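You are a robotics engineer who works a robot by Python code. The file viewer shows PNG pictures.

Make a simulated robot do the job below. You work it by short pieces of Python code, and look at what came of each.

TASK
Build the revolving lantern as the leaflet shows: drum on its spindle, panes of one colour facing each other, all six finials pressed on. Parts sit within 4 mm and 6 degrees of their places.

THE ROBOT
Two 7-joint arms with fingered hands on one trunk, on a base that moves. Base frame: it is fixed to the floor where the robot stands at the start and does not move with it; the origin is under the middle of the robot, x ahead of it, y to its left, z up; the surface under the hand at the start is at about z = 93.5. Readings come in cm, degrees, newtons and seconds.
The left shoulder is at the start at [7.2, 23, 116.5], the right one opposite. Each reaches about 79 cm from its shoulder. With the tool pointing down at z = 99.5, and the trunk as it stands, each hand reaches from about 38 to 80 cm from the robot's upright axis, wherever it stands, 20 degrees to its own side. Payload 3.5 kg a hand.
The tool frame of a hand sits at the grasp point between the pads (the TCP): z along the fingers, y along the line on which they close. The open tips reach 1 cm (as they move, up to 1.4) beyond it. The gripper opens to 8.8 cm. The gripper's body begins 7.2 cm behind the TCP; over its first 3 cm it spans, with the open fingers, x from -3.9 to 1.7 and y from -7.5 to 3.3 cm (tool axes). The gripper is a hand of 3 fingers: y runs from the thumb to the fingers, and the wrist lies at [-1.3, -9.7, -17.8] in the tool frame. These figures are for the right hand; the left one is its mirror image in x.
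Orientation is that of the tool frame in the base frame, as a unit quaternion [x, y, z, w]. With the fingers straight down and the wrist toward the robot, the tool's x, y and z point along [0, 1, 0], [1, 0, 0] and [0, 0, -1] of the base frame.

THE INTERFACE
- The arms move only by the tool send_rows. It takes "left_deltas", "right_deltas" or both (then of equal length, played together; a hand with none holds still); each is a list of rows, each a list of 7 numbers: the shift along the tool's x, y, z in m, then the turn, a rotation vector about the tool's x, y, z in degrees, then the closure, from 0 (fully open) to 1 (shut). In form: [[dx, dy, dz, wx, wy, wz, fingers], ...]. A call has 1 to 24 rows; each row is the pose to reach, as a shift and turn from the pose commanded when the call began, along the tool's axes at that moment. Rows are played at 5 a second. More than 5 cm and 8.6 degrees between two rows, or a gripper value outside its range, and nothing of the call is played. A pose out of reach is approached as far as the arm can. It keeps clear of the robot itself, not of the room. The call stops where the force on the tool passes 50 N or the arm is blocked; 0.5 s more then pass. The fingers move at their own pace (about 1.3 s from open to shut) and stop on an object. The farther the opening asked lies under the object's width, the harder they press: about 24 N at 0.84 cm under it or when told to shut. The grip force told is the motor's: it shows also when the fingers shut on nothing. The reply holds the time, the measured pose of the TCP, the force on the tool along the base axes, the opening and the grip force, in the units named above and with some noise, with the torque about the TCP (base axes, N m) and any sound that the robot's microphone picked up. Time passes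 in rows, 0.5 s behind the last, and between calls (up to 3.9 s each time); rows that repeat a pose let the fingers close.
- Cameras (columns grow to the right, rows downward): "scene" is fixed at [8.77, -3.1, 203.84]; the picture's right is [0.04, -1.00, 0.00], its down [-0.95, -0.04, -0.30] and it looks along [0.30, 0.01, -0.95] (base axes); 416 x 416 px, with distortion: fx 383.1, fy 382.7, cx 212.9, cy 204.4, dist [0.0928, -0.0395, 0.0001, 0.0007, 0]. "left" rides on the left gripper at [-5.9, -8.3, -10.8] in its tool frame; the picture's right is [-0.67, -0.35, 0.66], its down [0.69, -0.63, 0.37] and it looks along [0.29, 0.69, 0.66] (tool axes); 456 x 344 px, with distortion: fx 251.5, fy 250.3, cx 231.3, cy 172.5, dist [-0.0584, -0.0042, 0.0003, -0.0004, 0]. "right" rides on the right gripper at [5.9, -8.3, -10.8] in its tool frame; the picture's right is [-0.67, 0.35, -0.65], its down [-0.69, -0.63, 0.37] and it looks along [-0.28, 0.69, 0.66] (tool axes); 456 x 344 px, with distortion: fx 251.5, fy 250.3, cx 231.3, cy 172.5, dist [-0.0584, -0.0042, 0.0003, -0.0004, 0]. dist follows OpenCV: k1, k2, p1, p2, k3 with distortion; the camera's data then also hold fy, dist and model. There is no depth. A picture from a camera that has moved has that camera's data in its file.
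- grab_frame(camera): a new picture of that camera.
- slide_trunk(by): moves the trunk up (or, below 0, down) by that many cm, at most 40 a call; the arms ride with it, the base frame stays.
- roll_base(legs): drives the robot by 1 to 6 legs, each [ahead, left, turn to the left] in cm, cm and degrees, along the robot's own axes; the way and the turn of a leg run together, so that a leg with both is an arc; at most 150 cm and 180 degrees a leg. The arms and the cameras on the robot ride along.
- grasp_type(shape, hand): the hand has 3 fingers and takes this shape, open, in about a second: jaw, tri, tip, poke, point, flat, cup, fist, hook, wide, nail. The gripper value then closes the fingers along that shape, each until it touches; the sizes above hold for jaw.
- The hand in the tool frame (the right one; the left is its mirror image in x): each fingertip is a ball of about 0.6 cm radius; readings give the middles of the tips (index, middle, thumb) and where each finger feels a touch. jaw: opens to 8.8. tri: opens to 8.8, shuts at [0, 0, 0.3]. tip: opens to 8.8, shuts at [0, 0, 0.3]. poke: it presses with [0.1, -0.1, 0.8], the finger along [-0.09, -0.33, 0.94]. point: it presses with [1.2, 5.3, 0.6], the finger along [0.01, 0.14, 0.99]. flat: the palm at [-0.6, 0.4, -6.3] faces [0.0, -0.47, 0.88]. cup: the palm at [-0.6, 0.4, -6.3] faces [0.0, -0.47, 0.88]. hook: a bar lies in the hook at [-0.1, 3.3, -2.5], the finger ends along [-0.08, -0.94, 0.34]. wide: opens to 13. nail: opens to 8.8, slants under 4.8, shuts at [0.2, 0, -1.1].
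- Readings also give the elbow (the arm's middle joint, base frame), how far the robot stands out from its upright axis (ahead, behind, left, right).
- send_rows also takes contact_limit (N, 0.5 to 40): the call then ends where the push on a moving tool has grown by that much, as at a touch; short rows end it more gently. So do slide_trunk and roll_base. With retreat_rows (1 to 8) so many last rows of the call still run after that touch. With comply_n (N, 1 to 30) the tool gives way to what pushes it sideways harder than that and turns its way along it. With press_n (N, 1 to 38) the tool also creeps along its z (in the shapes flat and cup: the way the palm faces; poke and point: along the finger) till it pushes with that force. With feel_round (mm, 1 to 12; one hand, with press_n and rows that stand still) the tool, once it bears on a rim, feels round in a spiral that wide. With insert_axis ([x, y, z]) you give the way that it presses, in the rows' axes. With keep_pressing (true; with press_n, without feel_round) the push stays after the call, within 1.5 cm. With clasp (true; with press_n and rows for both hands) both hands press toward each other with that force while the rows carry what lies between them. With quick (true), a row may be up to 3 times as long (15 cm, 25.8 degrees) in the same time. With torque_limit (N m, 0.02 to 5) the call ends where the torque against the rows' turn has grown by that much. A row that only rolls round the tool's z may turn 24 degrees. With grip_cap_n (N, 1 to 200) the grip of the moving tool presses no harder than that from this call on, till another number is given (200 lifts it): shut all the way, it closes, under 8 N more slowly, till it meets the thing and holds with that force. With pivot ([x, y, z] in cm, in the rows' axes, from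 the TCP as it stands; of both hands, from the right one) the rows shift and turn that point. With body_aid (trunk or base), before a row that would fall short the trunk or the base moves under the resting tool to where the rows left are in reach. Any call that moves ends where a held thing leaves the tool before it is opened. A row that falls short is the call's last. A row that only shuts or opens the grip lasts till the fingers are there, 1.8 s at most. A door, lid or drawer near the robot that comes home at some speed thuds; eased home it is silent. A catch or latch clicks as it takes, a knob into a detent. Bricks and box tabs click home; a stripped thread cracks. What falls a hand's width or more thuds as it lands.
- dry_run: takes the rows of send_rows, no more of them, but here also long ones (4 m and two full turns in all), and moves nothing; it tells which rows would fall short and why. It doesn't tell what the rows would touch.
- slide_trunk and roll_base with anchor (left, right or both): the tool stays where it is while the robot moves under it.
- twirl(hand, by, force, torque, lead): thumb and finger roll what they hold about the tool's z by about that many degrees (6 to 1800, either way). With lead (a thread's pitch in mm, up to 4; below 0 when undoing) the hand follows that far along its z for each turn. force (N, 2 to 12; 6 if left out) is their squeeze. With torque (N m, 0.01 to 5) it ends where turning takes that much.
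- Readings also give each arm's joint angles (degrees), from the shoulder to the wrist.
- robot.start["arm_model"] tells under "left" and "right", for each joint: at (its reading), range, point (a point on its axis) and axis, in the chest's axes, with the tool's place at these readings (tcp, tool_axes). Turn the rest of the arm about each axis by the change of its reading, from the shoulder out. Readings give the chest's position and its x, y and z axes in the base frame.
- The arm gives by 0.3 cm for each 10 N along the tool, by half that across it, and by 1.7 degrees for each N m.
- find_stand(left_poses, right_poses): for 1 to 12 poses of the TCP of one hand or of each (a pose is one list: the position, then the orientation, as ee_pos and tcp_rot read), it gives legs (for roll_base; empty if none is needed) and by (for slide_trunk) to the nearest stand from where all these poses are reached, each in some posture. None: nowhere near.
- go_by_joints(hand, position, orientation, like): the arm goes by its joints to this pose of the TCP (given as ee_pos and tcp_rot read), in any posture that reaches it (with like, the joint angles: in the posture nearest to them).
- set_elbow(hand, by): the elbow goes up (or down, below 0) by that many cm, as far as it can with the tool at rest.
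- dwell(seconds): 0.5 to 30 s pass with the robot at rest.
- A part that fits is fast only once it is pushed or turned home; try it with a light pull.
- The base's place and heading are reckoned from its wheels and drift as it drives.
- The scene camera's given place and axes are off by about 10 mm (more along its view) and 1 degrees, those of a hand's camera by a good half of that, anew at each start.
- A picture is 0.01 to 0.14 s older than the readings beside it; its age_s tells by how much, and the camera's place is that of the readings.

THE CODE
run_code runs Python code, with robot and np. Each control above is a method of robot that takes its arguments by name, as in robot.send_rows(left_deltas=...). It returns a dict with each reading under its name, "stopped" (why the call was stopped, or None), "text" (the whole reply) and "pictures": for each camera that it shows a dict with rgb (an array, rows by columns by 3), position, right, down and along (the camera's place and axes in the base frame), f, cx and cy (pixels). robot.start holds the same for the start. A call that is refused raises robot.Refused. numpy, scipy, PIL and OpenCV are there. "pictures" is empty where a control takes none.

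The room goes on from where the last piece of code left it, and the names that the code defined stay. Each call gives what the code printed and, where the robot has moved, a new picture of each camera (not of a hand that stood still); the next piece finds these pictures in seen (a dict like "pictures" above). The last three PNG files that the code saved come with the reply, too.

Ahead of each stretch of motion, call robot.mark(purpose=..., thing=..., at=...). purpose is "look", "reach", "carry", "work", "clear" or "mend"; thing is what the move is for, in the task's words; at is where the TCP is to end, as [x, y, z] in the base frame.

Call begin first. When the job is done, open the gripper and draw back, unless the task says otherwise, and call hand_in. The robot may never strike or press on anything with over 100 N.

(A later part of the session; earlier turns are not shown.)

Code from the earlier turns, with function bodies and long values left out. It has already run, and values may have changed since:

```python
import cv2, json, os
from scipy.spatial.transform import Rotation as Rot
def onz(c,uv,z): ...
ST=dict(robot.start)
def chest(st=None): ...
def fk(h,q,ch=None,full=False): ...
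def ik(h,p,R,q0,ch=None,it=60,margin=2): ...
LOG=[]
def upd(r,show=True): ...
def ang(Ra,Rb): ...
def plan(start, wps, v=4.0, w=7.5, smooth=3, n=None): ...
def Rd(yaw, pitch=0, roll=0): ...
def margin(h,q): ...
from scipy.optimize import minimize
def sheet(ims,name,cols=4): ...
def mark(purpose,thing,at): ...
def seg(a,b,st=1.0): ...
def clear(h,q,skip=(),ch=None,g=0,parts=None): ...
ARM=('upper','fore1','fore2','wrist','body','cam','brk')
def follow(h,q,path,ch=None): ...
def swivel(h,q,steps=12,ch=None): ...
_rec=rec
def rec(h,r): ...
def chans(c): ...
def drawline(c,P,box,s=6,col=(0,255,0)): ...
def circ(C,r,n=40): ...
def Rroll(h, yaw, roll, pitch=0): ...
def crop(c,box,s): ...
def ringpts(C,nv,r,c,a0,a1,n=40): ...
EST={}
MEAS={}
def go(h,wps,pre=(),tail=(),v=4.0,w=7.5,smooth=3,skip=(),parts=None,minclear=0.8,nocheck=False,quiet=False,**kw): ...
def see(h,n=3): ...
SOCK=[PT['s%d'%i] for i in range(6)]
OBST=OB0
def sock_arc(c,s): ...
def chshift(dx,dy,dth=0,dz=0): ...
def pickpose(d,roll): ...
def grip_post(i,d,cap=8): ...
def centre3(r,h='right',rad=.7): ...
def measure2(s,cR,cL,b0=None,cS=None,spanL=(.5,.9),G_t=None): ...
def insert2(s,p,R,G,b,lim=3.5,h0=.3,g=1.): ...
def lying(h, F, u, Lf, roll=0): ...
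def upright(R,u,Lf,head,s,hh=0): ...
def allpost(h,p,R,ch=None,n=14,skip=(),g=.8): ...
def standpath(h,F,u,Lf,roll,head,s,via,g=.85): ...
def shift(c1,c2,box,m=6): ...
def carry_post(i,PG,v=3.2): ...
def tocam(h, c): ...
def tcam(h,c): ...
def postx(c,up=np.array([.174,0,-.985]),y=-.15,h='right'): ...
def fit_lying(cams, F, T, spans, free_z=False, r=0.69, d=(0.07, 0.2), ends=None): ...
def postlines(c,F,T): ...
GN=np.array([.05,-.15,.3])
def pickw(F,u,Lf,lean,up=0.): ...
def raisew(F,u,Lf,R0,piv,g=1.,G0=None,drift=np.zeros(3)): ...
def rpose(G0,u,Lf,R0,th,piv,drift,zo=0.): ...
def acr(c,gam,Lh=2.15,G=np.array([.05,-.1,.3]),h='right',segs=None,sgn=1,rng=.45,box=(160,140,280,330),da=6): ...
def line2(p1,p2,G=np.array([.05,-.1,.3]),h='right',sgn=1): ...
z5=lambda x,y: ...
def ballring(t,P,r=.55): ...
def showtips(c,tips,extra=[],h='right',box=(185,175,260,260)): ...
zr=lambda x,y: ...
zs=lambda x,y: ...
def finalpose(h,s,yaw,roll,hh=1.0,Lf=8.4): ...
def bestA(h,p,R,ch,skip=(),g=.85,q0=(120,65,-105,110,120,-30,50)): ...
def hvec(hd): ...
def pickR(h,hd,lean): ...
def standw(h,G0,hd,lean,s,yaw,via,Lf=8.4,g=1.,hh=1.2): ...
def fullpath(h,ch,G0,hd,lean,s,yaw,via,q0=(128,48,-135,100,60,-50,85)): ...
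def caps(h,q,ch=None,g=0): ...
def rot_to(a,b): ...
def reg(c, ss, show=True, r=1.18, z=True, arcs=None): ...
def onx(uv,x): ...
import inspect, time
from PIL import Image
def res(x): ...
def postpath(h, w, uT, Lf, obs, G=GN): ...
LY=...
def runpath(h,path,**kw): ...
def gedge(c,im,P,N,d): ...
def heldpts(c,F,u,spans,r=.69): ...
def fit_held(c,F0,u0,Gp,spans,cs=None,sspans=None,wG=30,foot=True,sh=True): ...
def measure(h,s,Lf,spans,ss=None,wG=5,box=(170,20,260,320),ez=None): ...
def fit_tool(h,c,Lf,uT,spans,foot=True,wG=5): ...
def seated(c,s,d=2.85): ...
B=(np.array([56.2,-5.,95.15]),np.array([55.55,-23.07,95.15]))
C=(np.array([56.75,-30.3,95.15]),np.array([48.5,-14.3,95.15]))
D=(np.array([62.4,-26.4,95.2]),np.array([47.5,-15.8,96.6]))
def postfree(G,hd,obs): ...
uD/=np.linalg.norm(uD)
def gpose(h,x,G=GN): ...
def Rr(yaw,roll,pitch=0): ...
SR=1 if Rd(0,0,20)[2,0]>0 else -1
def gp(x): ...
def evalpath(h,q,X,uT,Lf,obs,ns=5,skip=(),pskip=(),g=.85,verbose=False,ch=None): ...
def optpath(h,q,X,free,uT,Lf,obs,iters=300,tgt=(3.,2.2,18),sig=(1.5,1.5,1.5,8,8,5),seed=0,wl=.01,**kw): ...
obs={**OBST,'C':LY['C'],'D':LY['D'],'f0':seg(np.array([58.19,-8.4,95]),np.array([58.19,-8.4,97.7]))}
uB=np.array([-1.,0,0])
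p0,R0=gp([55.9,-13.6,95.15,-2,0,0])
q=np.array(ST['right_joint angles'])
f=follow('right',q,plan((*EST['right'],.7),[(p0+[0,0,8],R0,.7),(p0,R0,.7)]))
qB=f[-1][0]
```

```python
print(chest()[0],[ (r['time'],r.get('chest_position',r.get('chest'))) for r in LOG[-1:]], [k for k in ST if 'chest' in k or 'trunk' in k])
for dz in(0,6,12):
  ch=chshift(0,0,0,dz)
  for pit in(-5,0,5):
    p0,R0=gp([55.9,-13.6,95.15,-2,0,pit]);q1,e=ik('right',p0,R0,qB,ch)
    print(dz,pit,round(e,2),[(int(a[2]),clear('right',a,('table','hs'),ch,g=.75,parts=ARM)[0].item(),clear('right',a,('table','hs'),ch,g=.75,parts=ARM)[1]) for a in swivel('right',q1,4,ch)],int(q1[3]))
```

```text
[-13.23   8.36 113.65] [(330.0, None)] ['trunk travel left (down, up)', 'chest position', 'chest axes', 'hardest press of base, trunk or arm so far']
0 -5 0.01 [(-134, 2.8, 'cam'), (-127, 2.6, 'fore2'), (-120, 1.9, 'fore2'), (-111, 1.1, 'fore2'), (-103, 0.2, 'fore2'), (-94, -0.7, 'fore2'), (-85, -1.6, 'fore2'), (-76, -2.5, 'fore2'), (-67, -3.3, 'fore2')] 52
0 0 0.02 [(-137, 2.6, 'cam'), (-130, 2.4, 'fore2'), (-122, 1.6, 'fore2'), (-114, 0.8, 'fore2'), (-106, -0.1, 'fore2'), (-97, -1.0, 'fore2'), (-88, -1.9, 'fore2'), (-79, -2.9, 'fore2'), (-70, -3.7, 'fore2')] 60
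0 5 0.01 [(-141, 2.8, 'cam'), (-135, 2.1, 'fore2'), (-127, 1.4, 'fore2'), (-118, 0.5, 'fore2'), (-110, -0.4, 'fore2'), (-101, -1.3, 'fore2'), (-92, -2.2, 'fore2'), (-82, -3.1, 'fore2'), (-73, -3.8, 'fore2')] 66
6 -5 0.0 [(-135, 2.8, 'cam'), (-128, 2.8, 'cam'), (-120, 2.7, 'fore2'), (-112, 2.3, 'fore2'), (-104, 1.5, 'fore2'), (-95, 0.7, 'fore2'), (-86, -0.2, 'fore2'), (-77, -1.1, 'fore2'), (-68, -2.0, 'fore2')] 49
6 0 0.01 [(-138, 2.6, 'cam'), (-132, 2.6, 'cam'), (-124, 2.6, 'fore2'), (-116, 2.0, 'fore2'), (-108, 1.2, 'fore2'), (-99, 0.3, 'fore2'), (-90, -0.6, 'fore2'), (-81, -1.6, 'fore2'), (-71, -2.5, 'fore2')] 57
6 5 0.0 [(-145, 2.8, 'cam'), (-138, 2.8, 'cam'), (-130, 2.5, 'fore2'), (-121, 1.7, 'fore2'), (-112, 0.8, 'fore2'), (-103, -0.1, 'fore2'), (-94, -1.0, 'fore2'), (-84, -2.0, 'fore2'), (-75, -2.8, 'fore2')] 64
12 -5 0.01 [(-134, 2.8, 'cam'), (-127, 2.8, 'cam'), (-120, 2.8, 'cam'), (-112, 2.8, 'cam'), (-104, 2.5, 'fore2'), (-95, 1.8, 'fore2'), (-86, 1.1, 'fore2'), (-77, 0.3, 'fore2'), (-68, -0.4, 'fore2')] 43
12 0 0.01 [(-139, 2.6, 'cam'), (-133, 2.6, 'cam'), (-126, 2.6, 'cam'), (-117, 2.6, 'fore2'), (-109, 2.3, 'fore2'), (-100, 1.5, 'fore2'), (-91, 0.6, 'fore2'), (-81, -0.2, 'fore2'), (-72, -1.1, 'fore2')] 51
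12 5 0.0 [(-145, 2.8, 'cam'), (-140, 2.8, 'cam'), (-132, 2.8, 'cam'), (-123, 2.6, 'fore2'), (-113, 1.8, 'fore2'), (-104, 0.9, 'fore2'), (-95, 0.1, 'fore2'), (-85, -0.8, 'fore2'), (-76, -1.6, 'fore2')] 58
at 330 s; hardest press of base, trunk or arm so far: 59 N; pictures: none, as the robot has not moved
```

```python
t0=time.time();RES={}
for dz,q3 in((0,-128),(10,-115)):
    ch=chshift(0,0,0,dz);p0,R0=gp([55.9,-13.6,95.15,-2,0,0]);q1,e=ik('right',p0,R0,qB,ch);q1=min(swivel('right',q1,5,ch),key=lambda a:abs(a[2]-q3))
    X=[[55.9,-11.,96.2,-2,4,0],[56,-13,101,3,0,0],[50,-14,105,30,-25,0],[40,-11,107,50,-55,0],[35.5,-1,109,60,-80,0],np.r_[SOCK[3]+[0,0,8.6+1.3],65,-90,0],np.r_[SOCK[3]+[0,0,8.6-1.6],65,-90,0]]
    fr=np.ones((7,6));fr[0]=0;fr[5:]=0
    best=None
    for yw in(50,75):
        X[5][3]=X[6][3]=yw
        Y,c=optpath('right',q1,X,fr,uB,8.6,obs,iters=250,ns=3,skip=('table','s3'),pskip=('s3','f0','hs'),ch=ch)
        o,L,qe=evalpath('right',q1,Y,uB,8.6,obs,ns=3,skip=('table','s3'),pskip=('s3','f0','hs'),ch=ch);RES[dz,yw]=(Y,q1)
        print(dz,yw,round(c,2),'min',o.min(0)[:3].round(1),'max',o.max(0)[3:].round(2),'rows',round(L),qe.round(),round(time.time()-t0))
```

```text
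0 50 1.85 min [ 2.9  1.3 18.1] max [0.02 5.59] rows 108 [ 137.   11. -123.  111.   78. -116.   98.] 105
0 75 1.8 min [ 3.1  1.3 17.5] max [0.02 6.08] rows 103 [ 135.   24. -129.  125.   39. -104.   95.] 211
10 50 1.68 min [ 3.   1.3 17.9] max [0.02 4.28] rows 91 [ 124.    1. -129.  102.   77. -123.  108.] 305
10 75 1.84 min [ 3.1  1.3 17.6] max [0.02 5.57] rows 107 [ 115.   19. -129.  116.   33. -115.   95.] 397
at 330 s; hardest press of base, trunk or arm so far: 59 N; pictures: none, as the robot has not moved
```

```python
for key in[(0,75),(0,50)]:
    Y,q1=RES[key];print(Y.round(1));o,L,qe=evalpath('right',q1,Y,uB,8.6,obs,ns=3,skip=('table','s3'),pskip=('s3','f0','hs'),verbose=True)
p,R=gp(Y[-2]);print([ (k,a.round(),b.round()) for k,(a,b,r_) in caps('right',qe).items()])
```

```text
[[ 55.9 -11.   96.2  -2.    4.    0. ]
 [ 56.7 -17.2 109.8  -2.4  -9.1  -6.2]
 [ 49.4 -14.2 106.8  56.1 -19.2  -0.2]
 [ 39.   -9.1 109.8  45.7 -42.3   6.2]
 [ 36.   -0.4 113.4  37.5 -71.4   0.9]
 [ 36.9   8.7 108.7  75.  -90.    0. ]
 [ 36.9   8.7 105.8  75.  -90.    0. ]]
[ 56.2 -13.1 100.7  -2.1  -0.4  -2.1] (np.float64(3.2), 'fing2', 'hs') post 2.5 mg 21 e 0.02 dq 1.7 [ 117.   42. -126.   55.  130.  -48.   46.]
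[ 56.4 -15.1 105.3  -2.3  -4.7  -4.1] (np.float64(4.4), 'cam', 'q0') post 4.4 mg 24 e 0.02 dq 1.8 [ 119.   41. -123.   46.  135.  -61.   40.]
[ 56.7 -17.2 109.8  -2.4  -9.1  -6.2] (np.float64(6.9), 'thumb', 'Y1') post 6.1 mg 23 e 0.01 dq 2.2 [ 118.   37. -120.   31.  141.  -75.   34.]
[ 54.2 -16.2 108.8  17.1 -12.5  -4.2] (np.float64(6.0), 'body', 'Y1') post 4.8 mg 27 e 0.02 dq 2.9 [ 123.   49. -120.   57.  133.  -59.   21.]
[ 51.8 -15.2 107.8  36.6 -15.9  -2.2] (np.float64(5.6), 'body', 'Y1') post 6.0 mg 33 e 0.00 dq 2.0 [ 122.   58. -114.   71.  128.  -51.    3.]
[ 49.4 -14.2 106.8  56.1 -19.2  -0.2] (np.float64(4.5), 'wrist', 'G1') post 4.8 mg 34 e 0.00 dq 2.5 [ 117.   66. -106.   80.  130.  -47.  -20.]
[ 45.9 -12.5 107.8  52.7 -26.9   1.9] (np.float64(5.5), 'fing', 'drum') post 5.3 mg 29 e 0.01 dq 4.7 [ 129.   70. -118.   99.  104.  -36.    6.]
[ 42.5 -10.8 108.8  49.2 -34.6   4. ] (np.float64(4.4), 'fing', 'drum') post 5.6 mg 23 e 0.00 dq 6.1 [ 137.   70. -124.  113.   75.  -40.   40.]
[ 39.   -9.1 109.8  45.7 -42.3   6.2] (np.float64(4.7), 'fing', 'drum') post 4.9 mg 19 e 0.00 dq 4.1 [ 140.   69. -122.  125.   64.  -58.   64.]
[ 38.   -6.2 111.   43.  -52.    4.4] (np.float64(4.2), 'fing', 'drum') post 4.7 mg 18 e 0.00 dq 3.4 [ 144.   58. -122.  126.   69.  -73.   75.]
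[ 37.   -3.3 112.2  40.2 -61.7   2.7] (np.float64(4.2), 'fing2', 'drum') post 4.4 mg 19 e 0.02 dq 2.7 [ 147.   46. -122.  125.   77.  -86.   83.]
[ 36.   -0.4 113.4  37.5 -71.4   0.9] (np.float64(4.9), 'fing2', 'drum') post 4.2 mg 19 e 0.01 dq 2.6 [ 151.   34. -122.  121.   86.  -96.   87.]
[ 36.3   2.7 111.8  50.  -77.6   0.6] (np.float64(3.4), 'fing2', 'drum') post 3.4 mg 20 e 0.01 dq 2.3 [ 148.   31. -123.  124.   72.  -96.   89.]
[ 36.6   5.7 110.3  62.5 -83.8   0.3] (np.float64(3.1), 'fing2', 'drum') post 3.3 mg 18 e 0.01 dq 2.5 [ 144.   29. -125.  126.   56.  -98.   91.]
[ 36.9   8.7 108.7  75.  -90.    0. ] (np.float64(4.0), 'thumb2', 'drum') post 3.7 mg 18 e 0.02 dq 2.7 [ 140.   27. -129.  126.   39.  -99.   93.]
[ 36.9   8.7 107.7  75.  -90.    0. ] (np.float64(4.0), 'thumb2', 'drum') post 2.9 mg 18 e 0.00 dq 1.2 [ 138.   26. -129.  126.   39. -101.   93.]
[ 36.9   8.7 106.8  75.  -90.    0. ] (np.float64(4.2), 'thumb2', 'drum') post 2.0 mg 18 e 0.00 dq 1.2 [ 137.   25. -129.  125.   39. -103.   94.]
[ 36.9   8.7 105.8  75.  -90.    0. ] (np.float64(4.3), 'thumb2', 'drum') post 1.3 mg 18 e 0.02 dq 1.2 [ 135.   24. -129.  125.   39. -104.   95.]
[[ 55.9 -11.   96.2  -2.    4.    0. ]
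 [ 55.7 -16.7 108.5  -5.8   3.7  -7.1]
 [ 49.6 -16.4 109.2  46.9 -14.7   3.9]
 [ 40.6 -11.8 107.6  42.4 -58.4   1.5]
 [ 35.   -4.1 115.4   8.7 -76.    7.1]
 [ 36.9   8.7 108.7  50.  -90.    0. ]
 [ 36.9   8.7 105.8  50.  -90.    0. ]]
[ 55.8 -12.9 100.3  -3.3   3.9  -2.4] (np.float64(2.9), 'fing2', 'hs') post 2.5 mg 22 e 0.02 dq 1.5 [ 117.   44. -125.   57.  131.  -46.   46.]
[ 55.8 -14.8 104.4  -4.6   3.8  -4.7] (np.float64(4.3), 'wrist', 'Y1') post 4.0 mg 26 e 0.01 dq 1.7 [ 118.   45. -121.   51.  137.  -57.   43.]
[ 55.7 -16.7 108.5  -5.8   3.7  -7.1] (np.float64(4.8), 'body', 'Y1') post 4.5 mg 20 e 0.00 dq 1.9 [ 118.   44. -118.   41.  144.  -69.   40.]
[ 53.7 -16.6 108.7  11.7  -2.4  -3.4] (np.float64(4.4), 'body', 'Y1') post 4.7 mg 27 e 0.00 dq 1.9 [ 121.   53. -117.   57.  137.  -60.   25.]
[ 51.6 -16.5 109.   29.3  -8.6   0.2] (np.float64(4.3), 'body', 'Y1') post 4.5 mg 32 e 0.00 dq 1.9 [ 122.   61. -113.   69.  132.  -53.    8.]
[ 49.6 -16.4 109.2  46.9 -14.7   3.9] (np.float64(4.6), 'thumb', 'G1') post 4.5 mg 33 e 0.00 dq 2.3 [ 118.   69. -106.   79.  131.  -48.  -12.]
[ 46.6 -14.8 108.7  45.4 -29.2   3.1] (np.float64(5.6), 'thumb', 'G1') post 3.2 mg 26 e 0.00 dq 5.6 [ 132.   70. -121.   99.   94.  -37.   19.]
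[ 43.6 -13.3 108.2  43.9 -43.8   2.3] (np.float64(5.5), 'fing', 'drum') post 4.4 mg 22 e 0.00 dq 5.0 [ 136.   68. -125.  115.   65.  -52.   53.]
[ 40.6 -11.8 107.6  42.4 -58.4   1.5] (np.float64(3.8), 'fing', 'drum') post 4.6 mg 18 e 0.00 dq 3.6 [ 136.   62. -125.  126.   57.  -76.   73.]
[ 38.7  -9.2 110.2  31.2 -64.3   3.4] (np.float64(3.7), 'fing', 'drum') post 4.5 mg 20 e 0.00 dq 3.5 [ 141.   49. -124.  124.   76.  -96.   88.]
[ 36.9  -6.7 112.8  19.9 -70.1   5.2] (np.float64(5.1), 'fing', 'drum') post 5.0 mg 22 e 0.00 dq 3.6 [ 147.   36. -125.  117.   97. -109.   98.]
[ 35.   -4.1 115.4   8.7 -76.    7.1] (np.float64(7.2), 'fing', 'drum') post 4.8 mg 18 e 0.00 dq 3.4 [ 152.   23. -127.  106.  117. -118.  102.]
[ 35.6   0.2 113.2  22.5 -80.7   4.8] (np.float64(4.7), 'fing', 'drum') post 3.5 mg 21 e 0.01 dq 1.6 [ 149.   20. -123.  109.  106. -117.  100.]
[ 36.3   4.4 111.   36.2 -85.3   2.4] (np.float64(3.0), 'fing2', 'drum') post 3.1 mg 25 e 0.01 dq 1.9 [ 145.   17. -121.  111.   93. -116.   97.]
[ 36.9   8.7 108.7  50.  -90.    0. ] (np.float64(3.8), 'fing2', 'drum') post 3.7 mg 26 e 0.01 dq 2.2 [ 140.   14. -121.  112.   78. -114.   94.]
[ 36.9   8.7 107.7  50.  -90.    0. ] (np.float64(3.8), 'fing2', 'drum') post 2.9 mg 25 e 0.01 dq 1.0 [ 139.   13. -122.  112.   78. -114.   95.]
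[ 36.9   8.7 106.8  50.  -90.    0. ] (np.float64(4.0), 'fing2', 'drum') post 2.0 mg 24 e 0.01 dq 1.0 [ 138.   12. -123.  111.   78. -115.   97.]
[ 36.9   8.7 105.8  50.  -90.    0. ] (np.float64(4.2), 'fing2', 'drum') post 1.3 mg 24 e 0.01 dq 1.0 [ 137.   11. -123.  111.   78. -116.   98.]
[('upper', array([ -1., -12., 121.]), array([ 16.,  -3., 131.])), ('fore1', array([ 16.,  -3., 131.]), array([ 18.,   3., 124.])), ('fore2', array([ 18.,   3., 124.]), array([ 17.,  13., 107.])), ('wrist', array([ 17.,  13., 107.]), array([ 22.,  13., 107.])), ('body', array([ 22.,  13., 107.]), array([ 29.,  13., 107.])), ('cam', array([ 23.,  10., 100.]), array([ 22.,   9., 100.])), ('brk', array([ 22.,   9., 100.]), array([ 22.,  13., 107.])), ('fing', array([ 33.,  16., 106.]), array([ 37.,  15., 106.])), ('fing2', array([ 37.,  15., 106.]), array([ 40.,  13., 106.])), ('thumb', array([ 28.,  11., 106.]), array([ 31.,   7., 106.])), ('thumb2', array([ 31.,   7., 106.]), array([ 34.,   5., 106.]))]
at 330 s; hardest press of base, trunk or arm so far: 59 N; pictures: none, as the robot has not moved
```

```python
XB=[[55.9,-11,96.2,-2,4,0],[55.6,-14.5,103,1,0,-2],[50,-14.5,106,38,-15,0],[41,-10,107.5,52,-45,2],[35.6,-2,109,58,-70,0],[35.8,6,109,66,-86,0],[36.94,8.74,108.7,68,-90,0],[36.94,8.74,105.8,68,-90,0]]
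q1=RES[0,75][1]
o,L,qe=evalpath('right',q1,XB,uB,8.6,obs,ns=3,skip=('table','s3'),pskip=('s3','f0','hs'),verbose=True);print(L)
def jcheck(h,qa,qb,n=12,skip=(),g=.7,ch=None,tips=None):
    for t in np.linspace(0,1,n+1):
        q=qa+(qb-qa)*t;p,R=fk(h,q,ch);s=''
        if tips is not None: s=[round(np.linalg.norm(OBST[tips]-(p+R@v),axis=1).min(),1) for v in([0,2,.3],[0,-2,.3])]
        print(round(t,2),p.round(1),clear(h,q,skip,ch,g),s)
qa=np.array(ST['right_joint angles']);ph,Rh=gp([55.9,-13.6,99.,-2,0,0]);qh,e=ik('right',ph,Rh,q1);print(qh.round())
jcheck('right',qa,qh,skip=('q0',),tips='q0')
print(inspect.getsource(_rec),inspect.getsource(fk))
```

```text
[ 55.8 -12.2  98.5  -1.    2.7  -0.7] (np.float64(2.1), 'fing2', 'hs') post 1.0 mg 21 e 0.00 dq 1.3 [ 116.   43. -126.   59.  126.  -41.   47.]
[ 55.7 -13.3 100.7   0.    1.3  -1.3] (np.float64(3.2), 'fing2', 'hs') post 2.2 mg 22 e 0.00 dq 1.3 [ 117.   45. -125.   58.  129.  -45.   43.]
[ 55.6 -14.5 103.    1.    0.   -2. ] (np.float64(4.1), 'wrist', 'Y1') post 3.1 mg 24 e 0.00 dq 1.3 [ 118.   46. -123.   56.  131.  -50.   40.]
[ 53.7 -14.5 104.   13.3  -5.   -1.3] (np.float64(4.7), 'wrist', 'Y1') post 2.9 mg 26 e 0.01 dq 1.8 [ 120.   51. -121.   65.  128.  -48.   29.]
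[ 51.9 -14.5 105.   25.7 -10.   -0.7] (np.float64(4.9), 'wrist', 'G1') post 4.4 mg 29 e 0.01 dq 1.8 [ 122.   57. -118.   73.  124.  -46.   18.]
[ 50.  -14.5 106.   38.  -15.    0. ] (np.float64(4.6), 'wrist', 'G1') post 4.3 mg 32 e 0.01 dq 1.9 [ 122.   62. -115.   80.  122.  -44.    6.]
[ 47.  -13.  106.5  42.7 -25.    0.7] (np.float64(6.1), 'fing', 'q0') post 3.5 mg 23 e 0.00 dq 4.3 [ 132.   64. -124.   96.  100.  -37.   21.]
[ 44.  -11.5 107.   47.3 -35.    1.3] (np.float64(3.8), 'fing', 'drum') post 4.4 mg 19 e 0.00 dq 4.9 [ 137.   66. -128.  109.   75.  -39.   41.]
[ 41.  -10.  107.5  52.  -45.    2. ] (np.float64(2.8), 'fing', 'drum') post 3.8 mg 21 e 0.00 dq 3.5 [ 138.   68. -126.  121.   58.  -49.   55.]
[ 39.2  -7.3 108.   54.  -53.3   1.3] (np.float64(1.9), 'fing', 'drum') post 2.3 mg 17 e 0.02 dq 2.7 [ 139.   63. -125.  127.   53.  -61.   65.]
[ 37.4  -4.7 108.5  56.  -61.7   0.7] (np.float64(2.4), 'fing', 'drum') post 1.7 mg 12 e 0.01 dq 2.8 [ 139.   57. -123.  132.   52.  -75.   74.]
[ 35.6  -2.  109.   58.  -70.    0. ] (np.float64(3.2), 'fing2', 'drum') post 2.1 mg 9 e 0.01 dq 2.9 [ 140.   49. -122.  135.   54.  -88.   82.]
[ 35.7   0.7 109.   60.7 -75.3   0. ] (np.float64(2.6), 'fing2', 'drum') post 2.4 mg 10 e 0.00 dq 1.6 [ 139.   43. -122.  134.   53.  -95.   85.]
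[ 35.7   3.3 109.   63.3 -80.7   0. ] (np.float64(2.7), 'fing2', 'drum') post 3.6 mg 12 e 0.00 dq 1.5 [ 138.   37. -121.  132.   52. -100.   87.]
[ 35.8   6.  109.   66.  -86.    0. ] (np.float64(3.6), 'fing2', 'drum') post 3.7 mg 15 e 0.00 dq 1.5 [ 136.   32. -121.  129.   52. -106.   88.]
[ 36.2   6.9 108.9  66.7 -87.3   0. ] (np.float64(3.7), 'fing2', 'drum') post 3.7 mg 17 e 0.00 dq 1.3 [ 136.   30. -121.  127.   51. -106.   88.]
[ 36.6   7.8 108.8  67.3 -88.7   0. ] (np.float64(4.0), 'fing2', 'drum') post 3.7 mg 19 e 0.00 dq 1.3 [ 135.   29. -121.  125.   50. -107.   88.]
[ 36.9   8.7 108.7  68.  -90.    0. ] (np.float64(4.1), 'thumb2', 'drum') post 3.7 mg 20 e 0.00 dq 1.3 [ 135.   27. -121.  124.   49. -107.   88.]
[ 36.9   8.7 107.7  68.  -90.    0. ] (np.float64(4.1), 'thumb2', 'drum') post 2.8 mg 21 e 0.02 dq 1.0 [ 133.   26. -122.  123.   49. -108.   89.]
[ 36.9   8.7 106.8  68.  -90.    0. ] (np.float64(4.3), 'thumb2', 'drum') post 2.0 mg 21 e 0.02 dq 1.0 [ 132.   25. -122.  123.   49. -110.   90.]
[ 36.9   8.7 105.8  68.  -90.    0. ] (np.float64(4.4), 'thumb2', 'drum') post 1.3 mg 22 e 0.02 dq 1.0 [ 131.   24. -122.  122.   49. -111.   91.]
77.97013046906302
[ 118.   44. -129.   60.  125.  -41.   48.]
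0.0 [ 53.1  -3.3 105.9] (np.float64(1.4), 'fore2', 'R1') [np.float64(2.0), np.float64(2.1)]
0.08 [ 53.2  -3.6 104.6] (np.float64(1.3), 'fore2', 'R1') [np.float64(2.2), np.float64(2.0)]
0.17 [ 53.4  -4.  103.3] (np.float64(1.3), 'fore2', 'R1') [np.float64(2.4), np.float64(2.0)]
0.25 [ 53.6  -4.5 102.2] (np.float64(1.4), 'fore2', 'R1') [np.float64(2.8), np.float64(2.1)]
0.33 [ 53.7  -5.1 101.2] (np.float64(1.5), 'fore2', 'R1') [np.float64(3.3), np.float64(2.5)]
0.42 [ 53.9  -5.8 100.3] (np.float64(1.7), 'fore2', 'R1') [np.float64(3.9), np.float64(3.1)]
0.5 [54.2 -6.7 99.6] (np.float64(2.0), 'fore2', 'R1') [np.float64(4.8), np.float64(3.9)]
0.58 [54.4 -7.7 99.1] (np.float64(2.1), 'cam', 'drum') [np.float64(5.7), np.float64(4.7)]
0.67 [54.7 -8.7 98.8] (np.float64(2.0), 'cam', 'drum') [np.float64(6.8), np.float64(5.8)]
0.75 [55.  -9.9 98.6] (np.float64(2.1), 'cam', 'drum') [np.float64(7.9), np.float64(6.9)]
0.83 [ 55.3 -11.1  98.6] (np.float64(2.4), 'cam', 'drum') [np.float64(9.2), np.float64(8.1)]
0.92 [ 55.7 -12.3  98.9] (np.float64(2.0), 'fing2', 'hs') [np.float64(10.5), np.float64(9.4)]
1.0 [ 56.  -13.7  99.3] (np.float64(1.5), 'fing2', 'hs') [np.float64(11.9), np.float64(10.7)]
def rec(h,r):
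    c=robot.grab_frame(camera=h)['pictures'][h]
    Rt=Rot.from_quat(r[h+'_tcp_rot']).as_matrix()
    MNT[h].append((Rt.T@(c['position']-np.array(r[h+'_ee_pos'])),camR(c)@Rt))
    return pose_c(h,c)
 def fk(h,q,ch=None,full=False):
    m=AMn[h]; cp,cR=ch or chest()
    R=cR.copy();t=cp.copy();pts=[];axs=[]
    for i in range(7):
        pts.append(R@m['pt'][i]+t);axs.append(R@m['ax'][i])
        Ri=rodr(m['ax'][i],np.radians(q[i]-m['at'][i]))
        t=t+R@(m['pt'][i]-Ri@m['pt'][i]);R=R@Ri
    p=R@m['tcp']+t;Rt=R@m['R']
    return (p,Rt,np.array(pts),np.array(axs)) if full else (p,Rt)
at 330 s; hardest press of base, trunk or arm so far: 59 N; pictures: none, as the robot has not moved
```

```python
ph,Rh=gp([55.9,-13.6,101.3,-2,0,0]);qh,e=ik('right',ph,Rh,q1)
def gojoint(h,p,R,like):
    r=upd(robot.go_by_joints(hand=h,position=[float(x) for x in p],orientation=[float(x) for x in Rot.from_matrix(R).as_quat()],like=[float(x) for x in like]))
    EST[h]=MEAS[h]=rec(h,r);print(' t',r['time'],r['stopped'],'at',MEAS[h][0],'ang %.1f'%ang(R,MEAS[h][1]),'q',np.round(r[h+'_joint angles']),'elbow',r[h+'_elbow'],'hardest',r['hardest press of base, trunk or arm so far']);return r
mark('reach','post',[55.9,-13.6,95.5])
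r=gojoint('right',ph,Rh,qh)
c=see('right',4);cr,e=reg(c,[0],arcs=[sock_arc(c,0)]);cB0=c
Image.fromarray(cv2.resize(c['rgb'],None,fx=3,fy=3,interpolation=cv2.INTER_CUBIC)).save('r.png')
sheet([drawline(cr,postlines(cr,*B)+postlines(cr,*C)+postlines(cr,*D)+[circ(SOCK[0],1.18)],(0,0,456,344),3)],'a.png',1)
```

```text
t 331.4 None at [ 56.11 -13.58 101.42] ang 0.1 q [ 118.   46. -122.   60.  121.  -47.   50.] elbow [19.49, -23.58, 126.39] hardest 59 N
  reg [ 0.12  0.32 -0.24] 8.7
at 331 s; hardest press of base, trunk or arm so far: 59 N; pictures: scene, right, r.png, a.png
```

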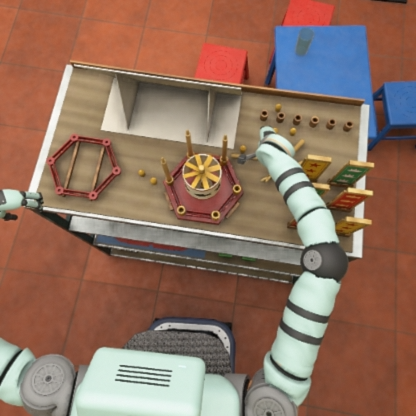

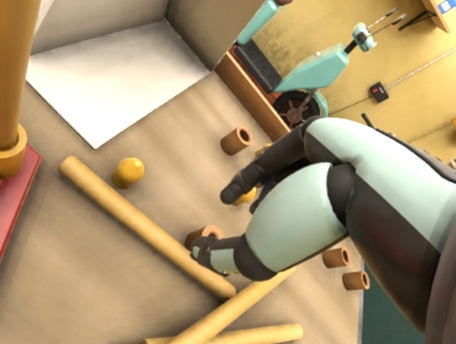

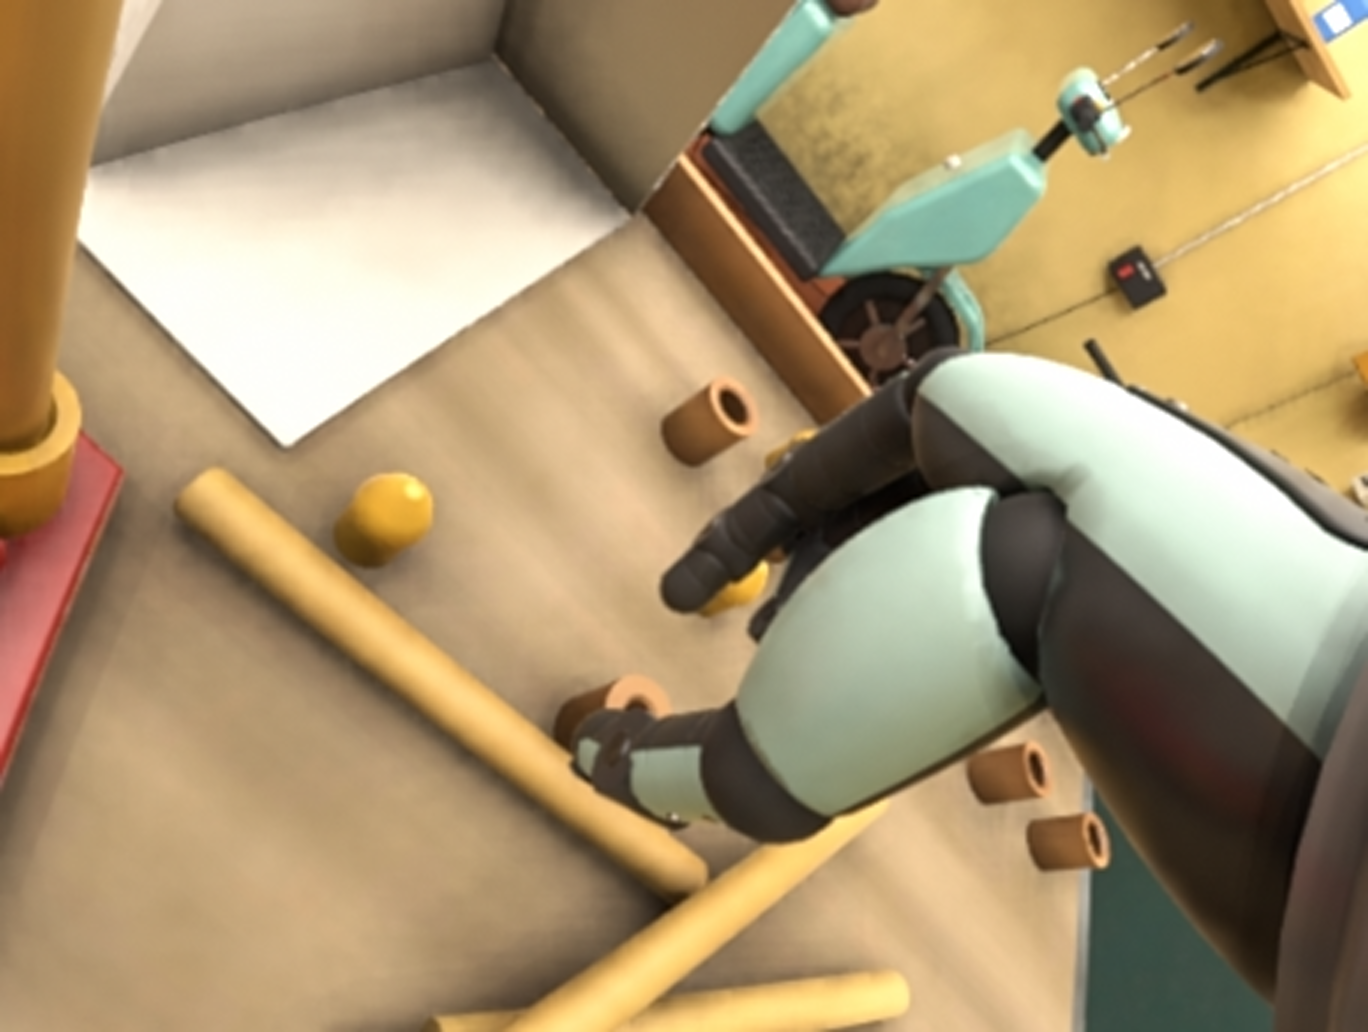

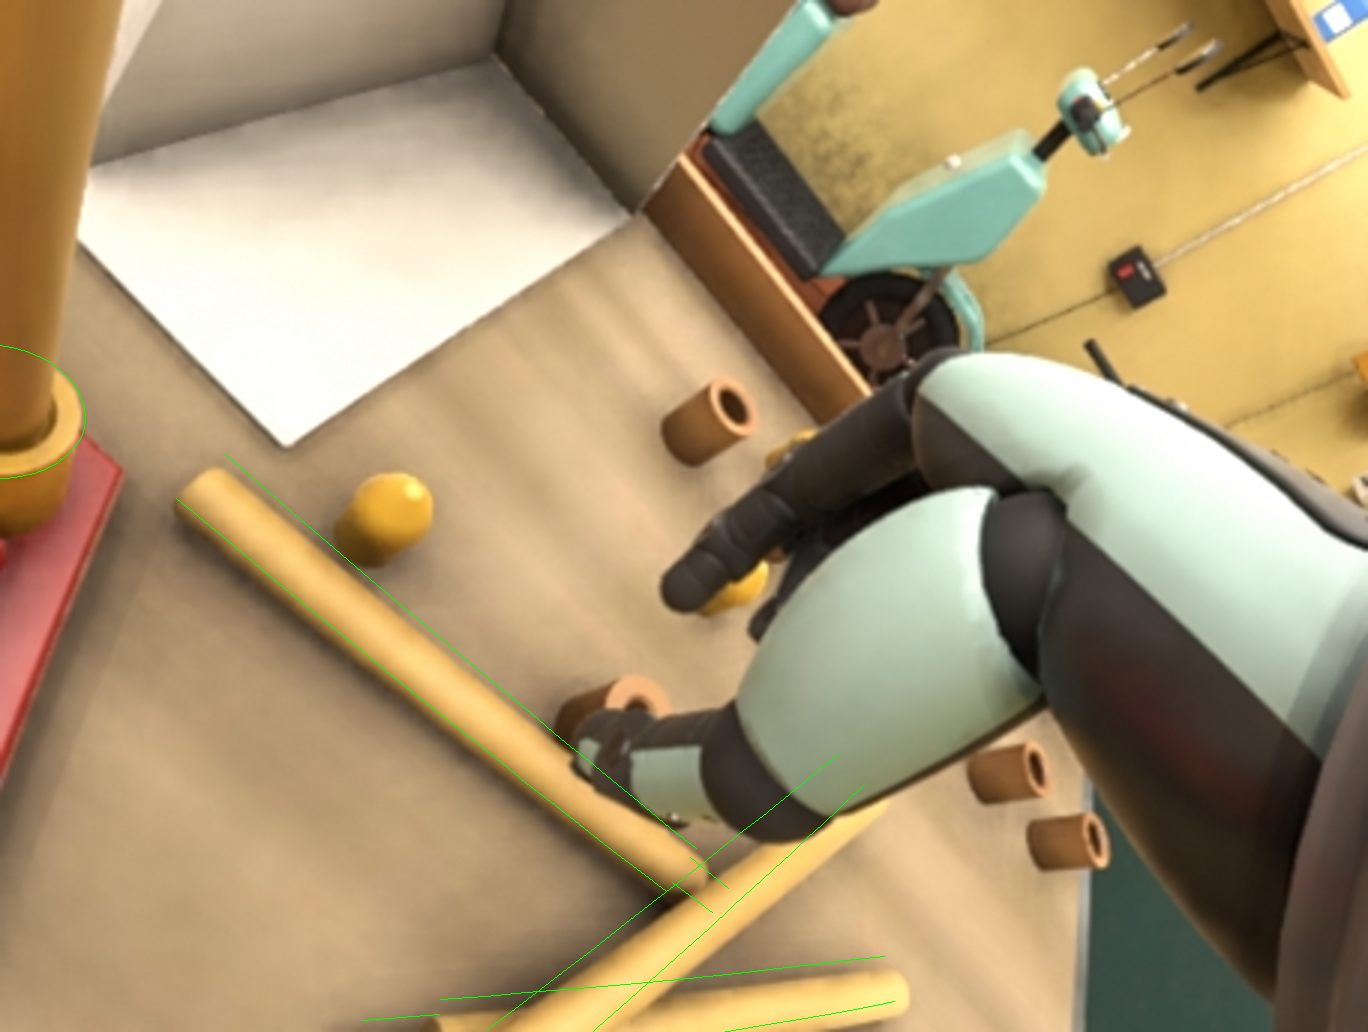

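```python
def fit_ly(c,F0,u0,spans,z=None,wz=20,foot=True,sh=True):
    im=chans(c);e1=np.cross(u0,[0,0,1.]);e1/=np.linalg.norm(e1);e2=np.cross(u0,e1)
    def FU(x):
        u=u0+e1*x[3]/16+(e2*x[4]/16 if z is None else 0);u/=np.linalg.norm(u);return F0+x[:3],u
    def parts(x):
        F,u=FU(x);o=heldpts(c,F,u,spans)
        for on,s in((foot,0),(sh,15.85)):
            if on:
                Cc=F+u*s;away=((c['position']-Cc)@u>0)==(s==0)
                P,U=ringpts(Cc,u,.69,c,*((-75,75) if away else (105,255)),16);o.append((P,U))
        return o
    def f(x,d):
        F,u=FU(x);s=0
        for P,N in parts(x):
            v=P-c['position'];v/=np.linalg.norm(v,axis=1)[:,None];N=N-v*np.sum(N*v,1)[:,None];N/=np.linalg.norm(N,axis=1)[:,None]
            s+=gedge(c,im,P,N,d*np.linalg.norm(P[0]-c['position'])/15).mean()
        return -s+(wz*(F[2]-z)**2+x[4]**2 if z else 0)
    best=None;rng=np.random.default_rng(0)
    for i in range(8):
        x=rng.normal(0,.2,5)*(i>0)
        for d in (.2,.07):
            s=minimize(f,x,args=(d,),method='Nelder-Mead',options=dict(initial_simplex=np.r_[[x],x+np.eye(5)*d],xatol=4e-3,fatol=2e-3,maxfev=400));x=s.x
        if best is None or s.fun<best.fun: best=s
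    F,u=FU(best.x);return F,u,-best.fun,[P for P,N in parts(best.x)]
P=onz(c,np.array([[200,492],[688,873]])/3-1/3,95.03);print(P,np.linalg.norm(P[1]-P[0]))
u0=(P[1]-P[0])/np.linalg.norm(P[1]-P[0])
FB,uBw,sc,L=fit_ly(c,P[0],u0,[(.3,9.5,.69)],z=95.03);print(FB,uBw,sc,np.degrees(np.arctan2(uBw[1],uBw[0])))
f0=onz(c,np.array([[398,505]])/3,96.8)[0];hs=onz(c,np.array([[637,708]])/3,96.75)[0];print(f0,hs)
sheet([drawline(c,L+[circ(np.r_[f0[:2],94.35],.8),circ(hs,1.1)],(40,140,320,344),5)],'a.png',1)
```

```text
[[ 55.96  -4.94  95.03]
 [ 55.74 -20.57  95.03]] 15.633565444623606
[56.01 -4.82 94.99] [-0.03 -1.    0.  ] 24.421810350250652 -91.54393006419141
[57.84 -8.22 96.8 ] [ 57.76 -16.08  96.75]
at 331 s; hardest press of base, trunk or arm so far: 59 N; pictures: a.png
```

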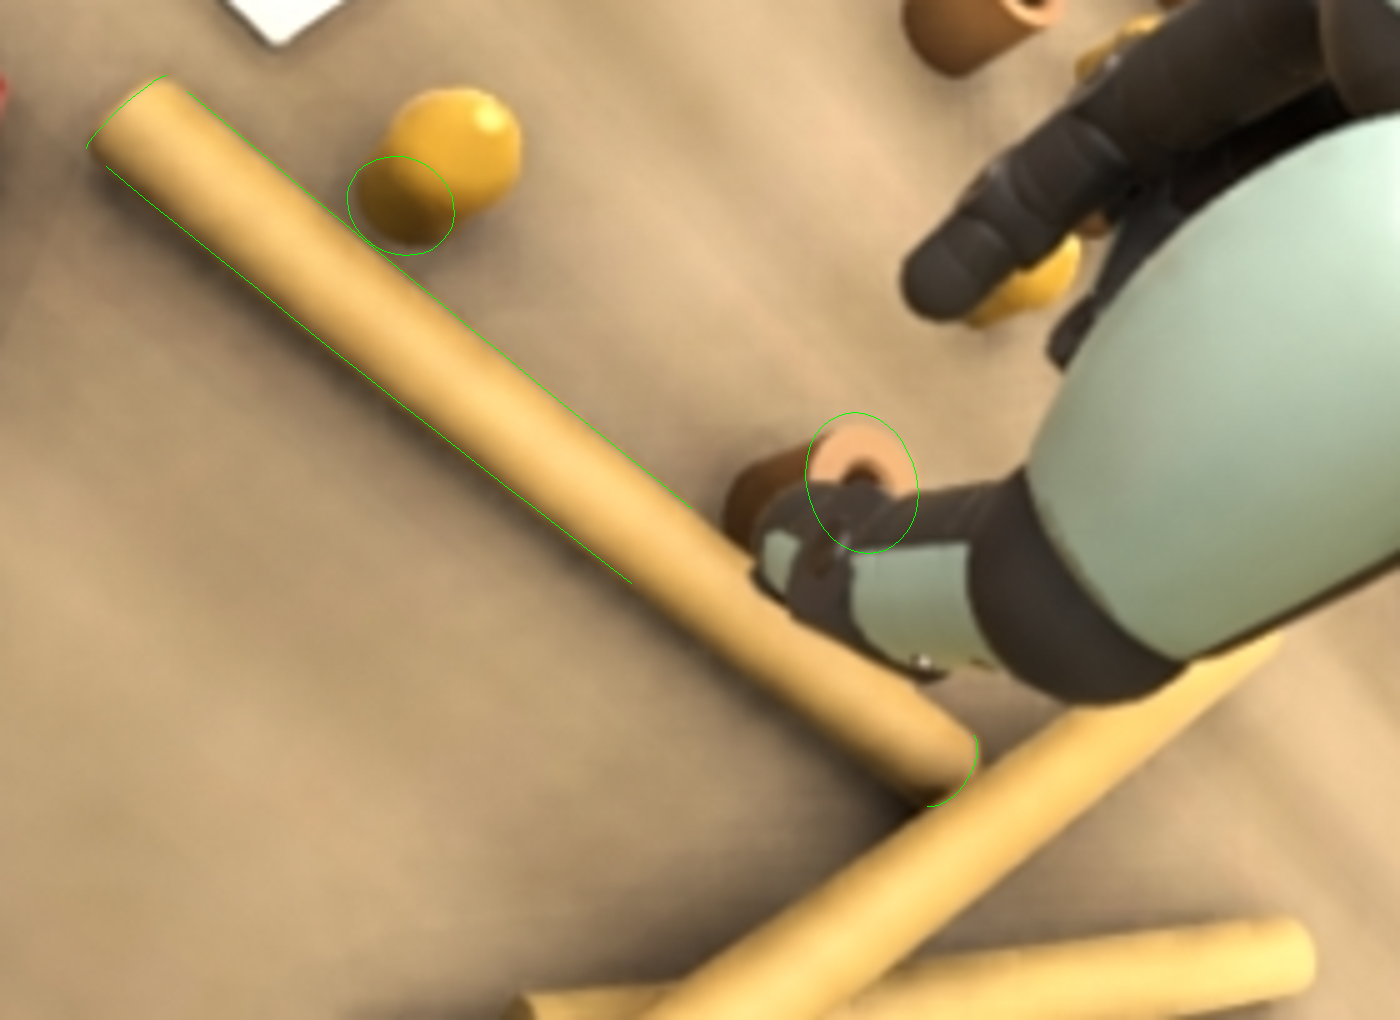

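```python
LfB=8.4;GB=FB+uBw*LfB;RB=Rr(-1.5,2);pB=GB-RB@GN;print(pB);EST['right']=MEAS['right']
r=go('right',[(pB+[0,0,2.5],RB,.7,1.5),(pB+[0,0,.7],RB,.7,.5),(pB-[0,0,.7],RB,.7,.2)],smooth=1,skip=('table','hs'),contact_limit=1.5)
c=see('right',4);print(MEAS['right'][0],MEAS['right'][0]+MEAS['right'][1]@GN,r['right_joint angles'],r['right_fingertips'])
F,u,sc,L=fit_ly(c,FB,uBw,[(.3,6.5,.69),(13,15.5,.69)],z=95.03,wz=2);print(F,u)
sheet([drawline(c,L,(40,90,340,344),4)],'a.png',1)
```

```text
[ 55.94 -13.28  95.29]
plan 14 rows, clear (np.float64(0.9), 'fore2', 'R1') margin 24 dq 2
 t 335.3 stop: stopped in row 12 (right hand): the force on the tool changed by as much as | at [ 55.91 -13.24  95.29] err [-0.03  0.04  0.7 ] F [0.6, -0.1, 0.0] open 2.42 gf 0.1 touch None
[ 55.91 -13.24  95.29] [ 55.76 -13.17  94.99] [113.4, 44.9, -124.4, 62.5, 115.5, -38.3, 53.5] [[-0.11, 1.92, 0.38], [-0.74, -0.32, -3.97], [0.0, -1.96, 0.27]]
[56.53 -5.73 94.26] [-0.03 -1.    0.  ]
at 335 s; hardest press of base, trunk or arm so far: 59 N; pictures: scene, right, a.png
```

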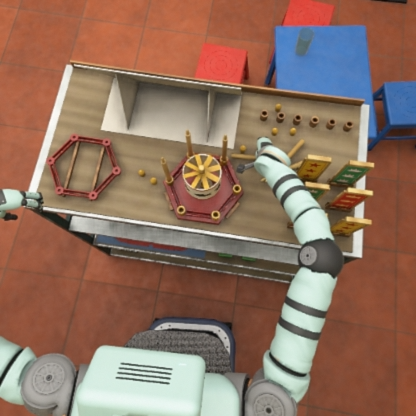

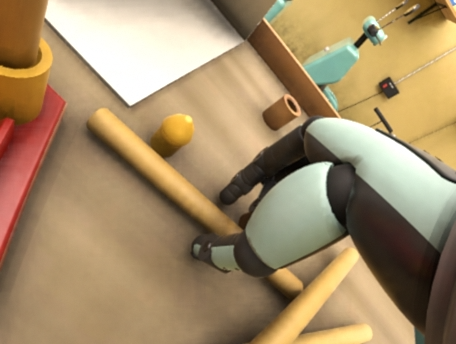

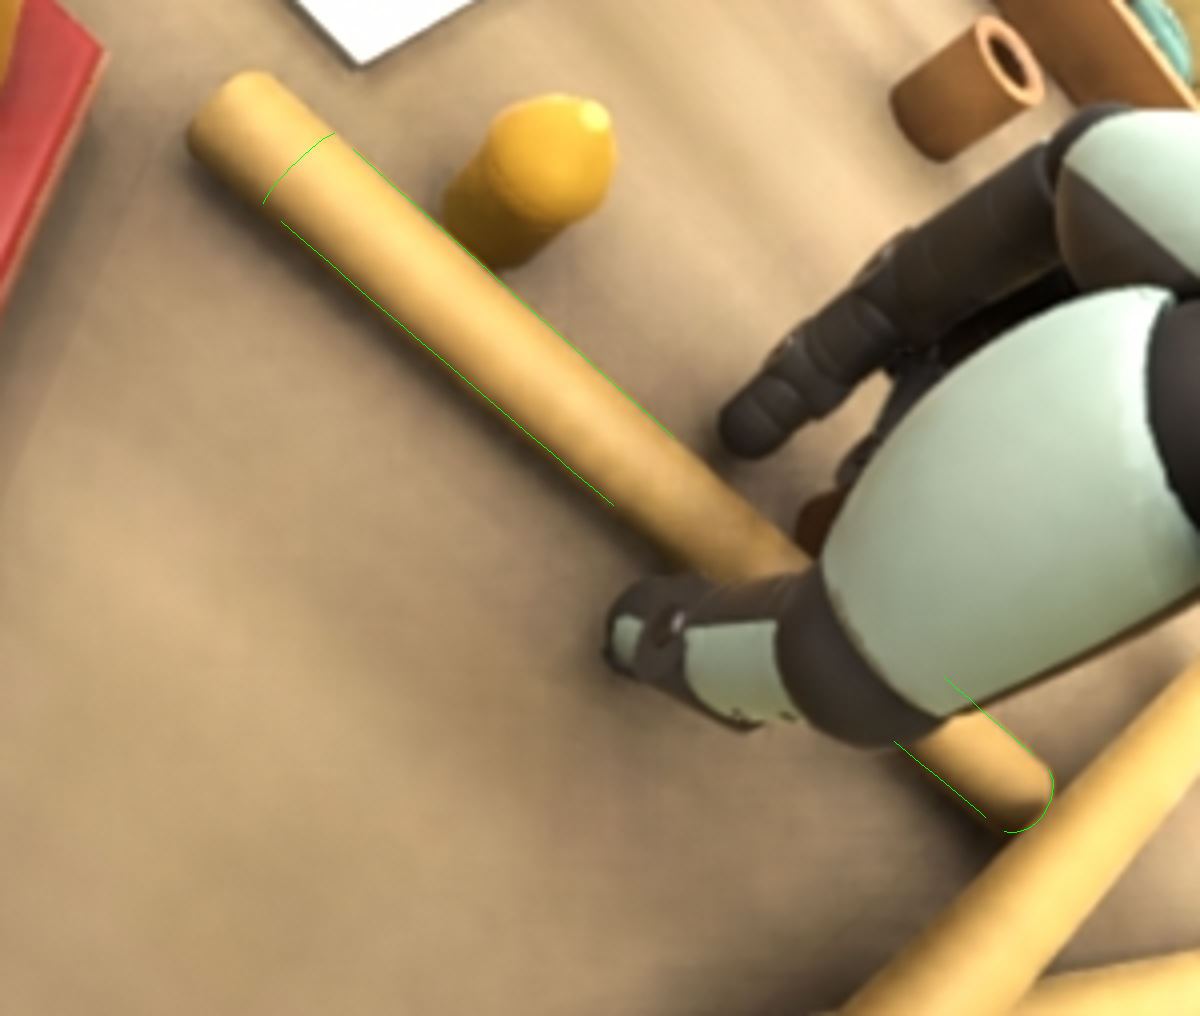

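```python
p=np.r_[pB[:2],MEAS['right'][0][2]];zc=p[2];R=RB;EST['right']=(MEAS['right'][0],MEAS['right'][1])
p1=p+[0,0,.14]
r=go('right',[(p1,R,.74)],tail=(.8,.88,1.,1.,1.,1.),v=.25,smooth=1,nocheck=True,grip_cap_n=3)
print(r['right_fingertips'],r.get('right_mean force'))
r=go('right',[(p1-[0,0,.28],R,1.)],tail=(1.,1.),v=.15,smooth=1,nocheck=True)
c2=see('right',3);print(MEAS['right'][0],r['right_fingertips'],r.get('right_mean force'))
sheet([crop(c2,(60,90,340,344),4)],'a.png',1)
```

```text
t 337.8 stop: - | at [ 56.01 -13.43  95.46] err [ 0.07 -0.14  0.03] F [-0.6, 1.1, 0.4] open 1.14 gf 3.3 touch [[0.07, 0.57, 0.48], None, [0.02, -0.82, 0.31]]
[[0.16, 1.04, 0.32], [-0.74, -0.27, -4.4], [-0.04, -1.32, 0.22]] [-0.09, 0.18, 0.21]
 t 338.7 stop: - | at [ 55.96 -13.27  95.27] err [0.03 0.02 0.12] F [-0.4, -0.4, 2.3] open 1.12 gf 2.9 touch [[0.14, 0.63, 0.3], None, [0.0, -0.79, 0.3]]
[ 55.96 -13.27  95.27] [[0.02, 0.99, 0.31], [-0.74, -0.27, -4.4], [-0.04, -1.32, 0.22]] [-0.12, -0.49, 2.43]
at 339 s; hardest press of base, trunk or arm so far: 59 N; pictures: scene, right, a.png
```

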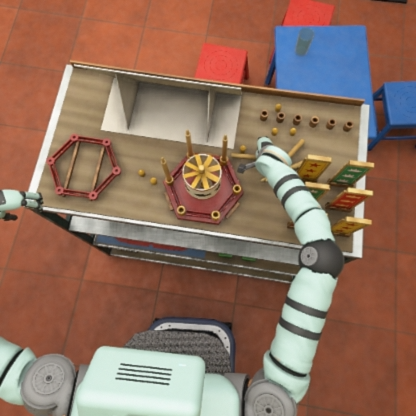

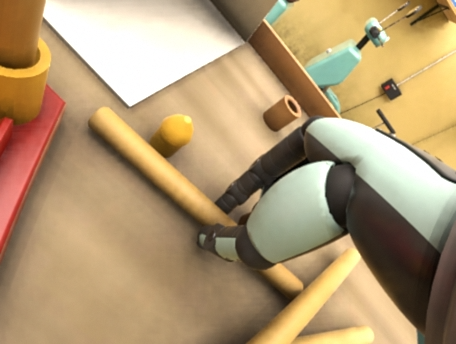

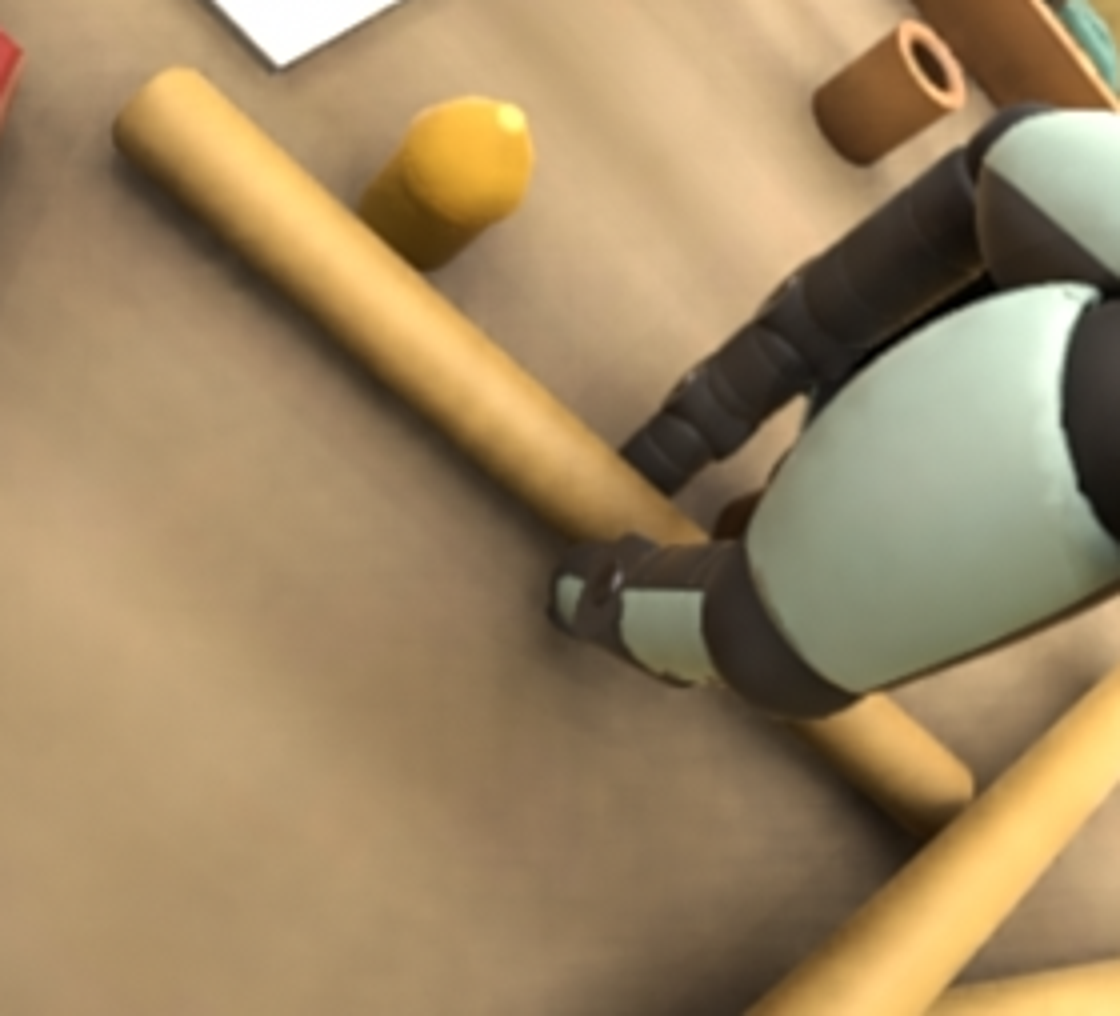

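```python
p=p1-[0,0,.28];EST['right']=(p,R)
r=go('right',[(p,R,1.)],tail=(1.,)*11,smooth=1,nocheck=True,grip_cap_n=10)
c3=see('right',3)
mark('carry','post',SOCK[3]+[0,0,9.9])
G=np.r_[GB[:2],zc-.3]
w=[gp([*(G+[0,0,.12]),-1.5,2.6,0])+(1.,.13),gp([*(G-uBw*2.7+[0,0,.3]),-1.5,4.,0])+(1.,.4)]
r=go('right',w,smooth=2,nocheck=True)
c4=see('right',3);print(r['right_fingertips'])
sheet([crop(c3,(60,90,340,344),3),crop(c4,(60,90,340,344),3)],'a.png',2)
```

```text
t 341.2 stop: - | at [ 55.92 -13.24  95.24] err [-0.01  0.05  0.09] F [0.3, -1.1, 1.7] open 0.94 gf 9.8 touch [[0.15, 0.61, 0.3], None, [0.03, -0.82, 0.31]]
 t 343.4 stop: - | at [ 56.08 -10.66  95.52] err [ 0.08 -0.06 -0.07] F [0.3, 0.4, -0.2] open 0.94 gf 10.6 touch [[0.13, 0.56, 0.23], None, [0.04, -0.82, 0.32]]
[[0.04, 0.92, 0.3], [-0.74, -0.12, -4.89], [-0.02, -1.21, 0.2]]
at 343 s; hardest press of base, trunk or arm so far: 59 N; pictures: scene, right, a.png
```

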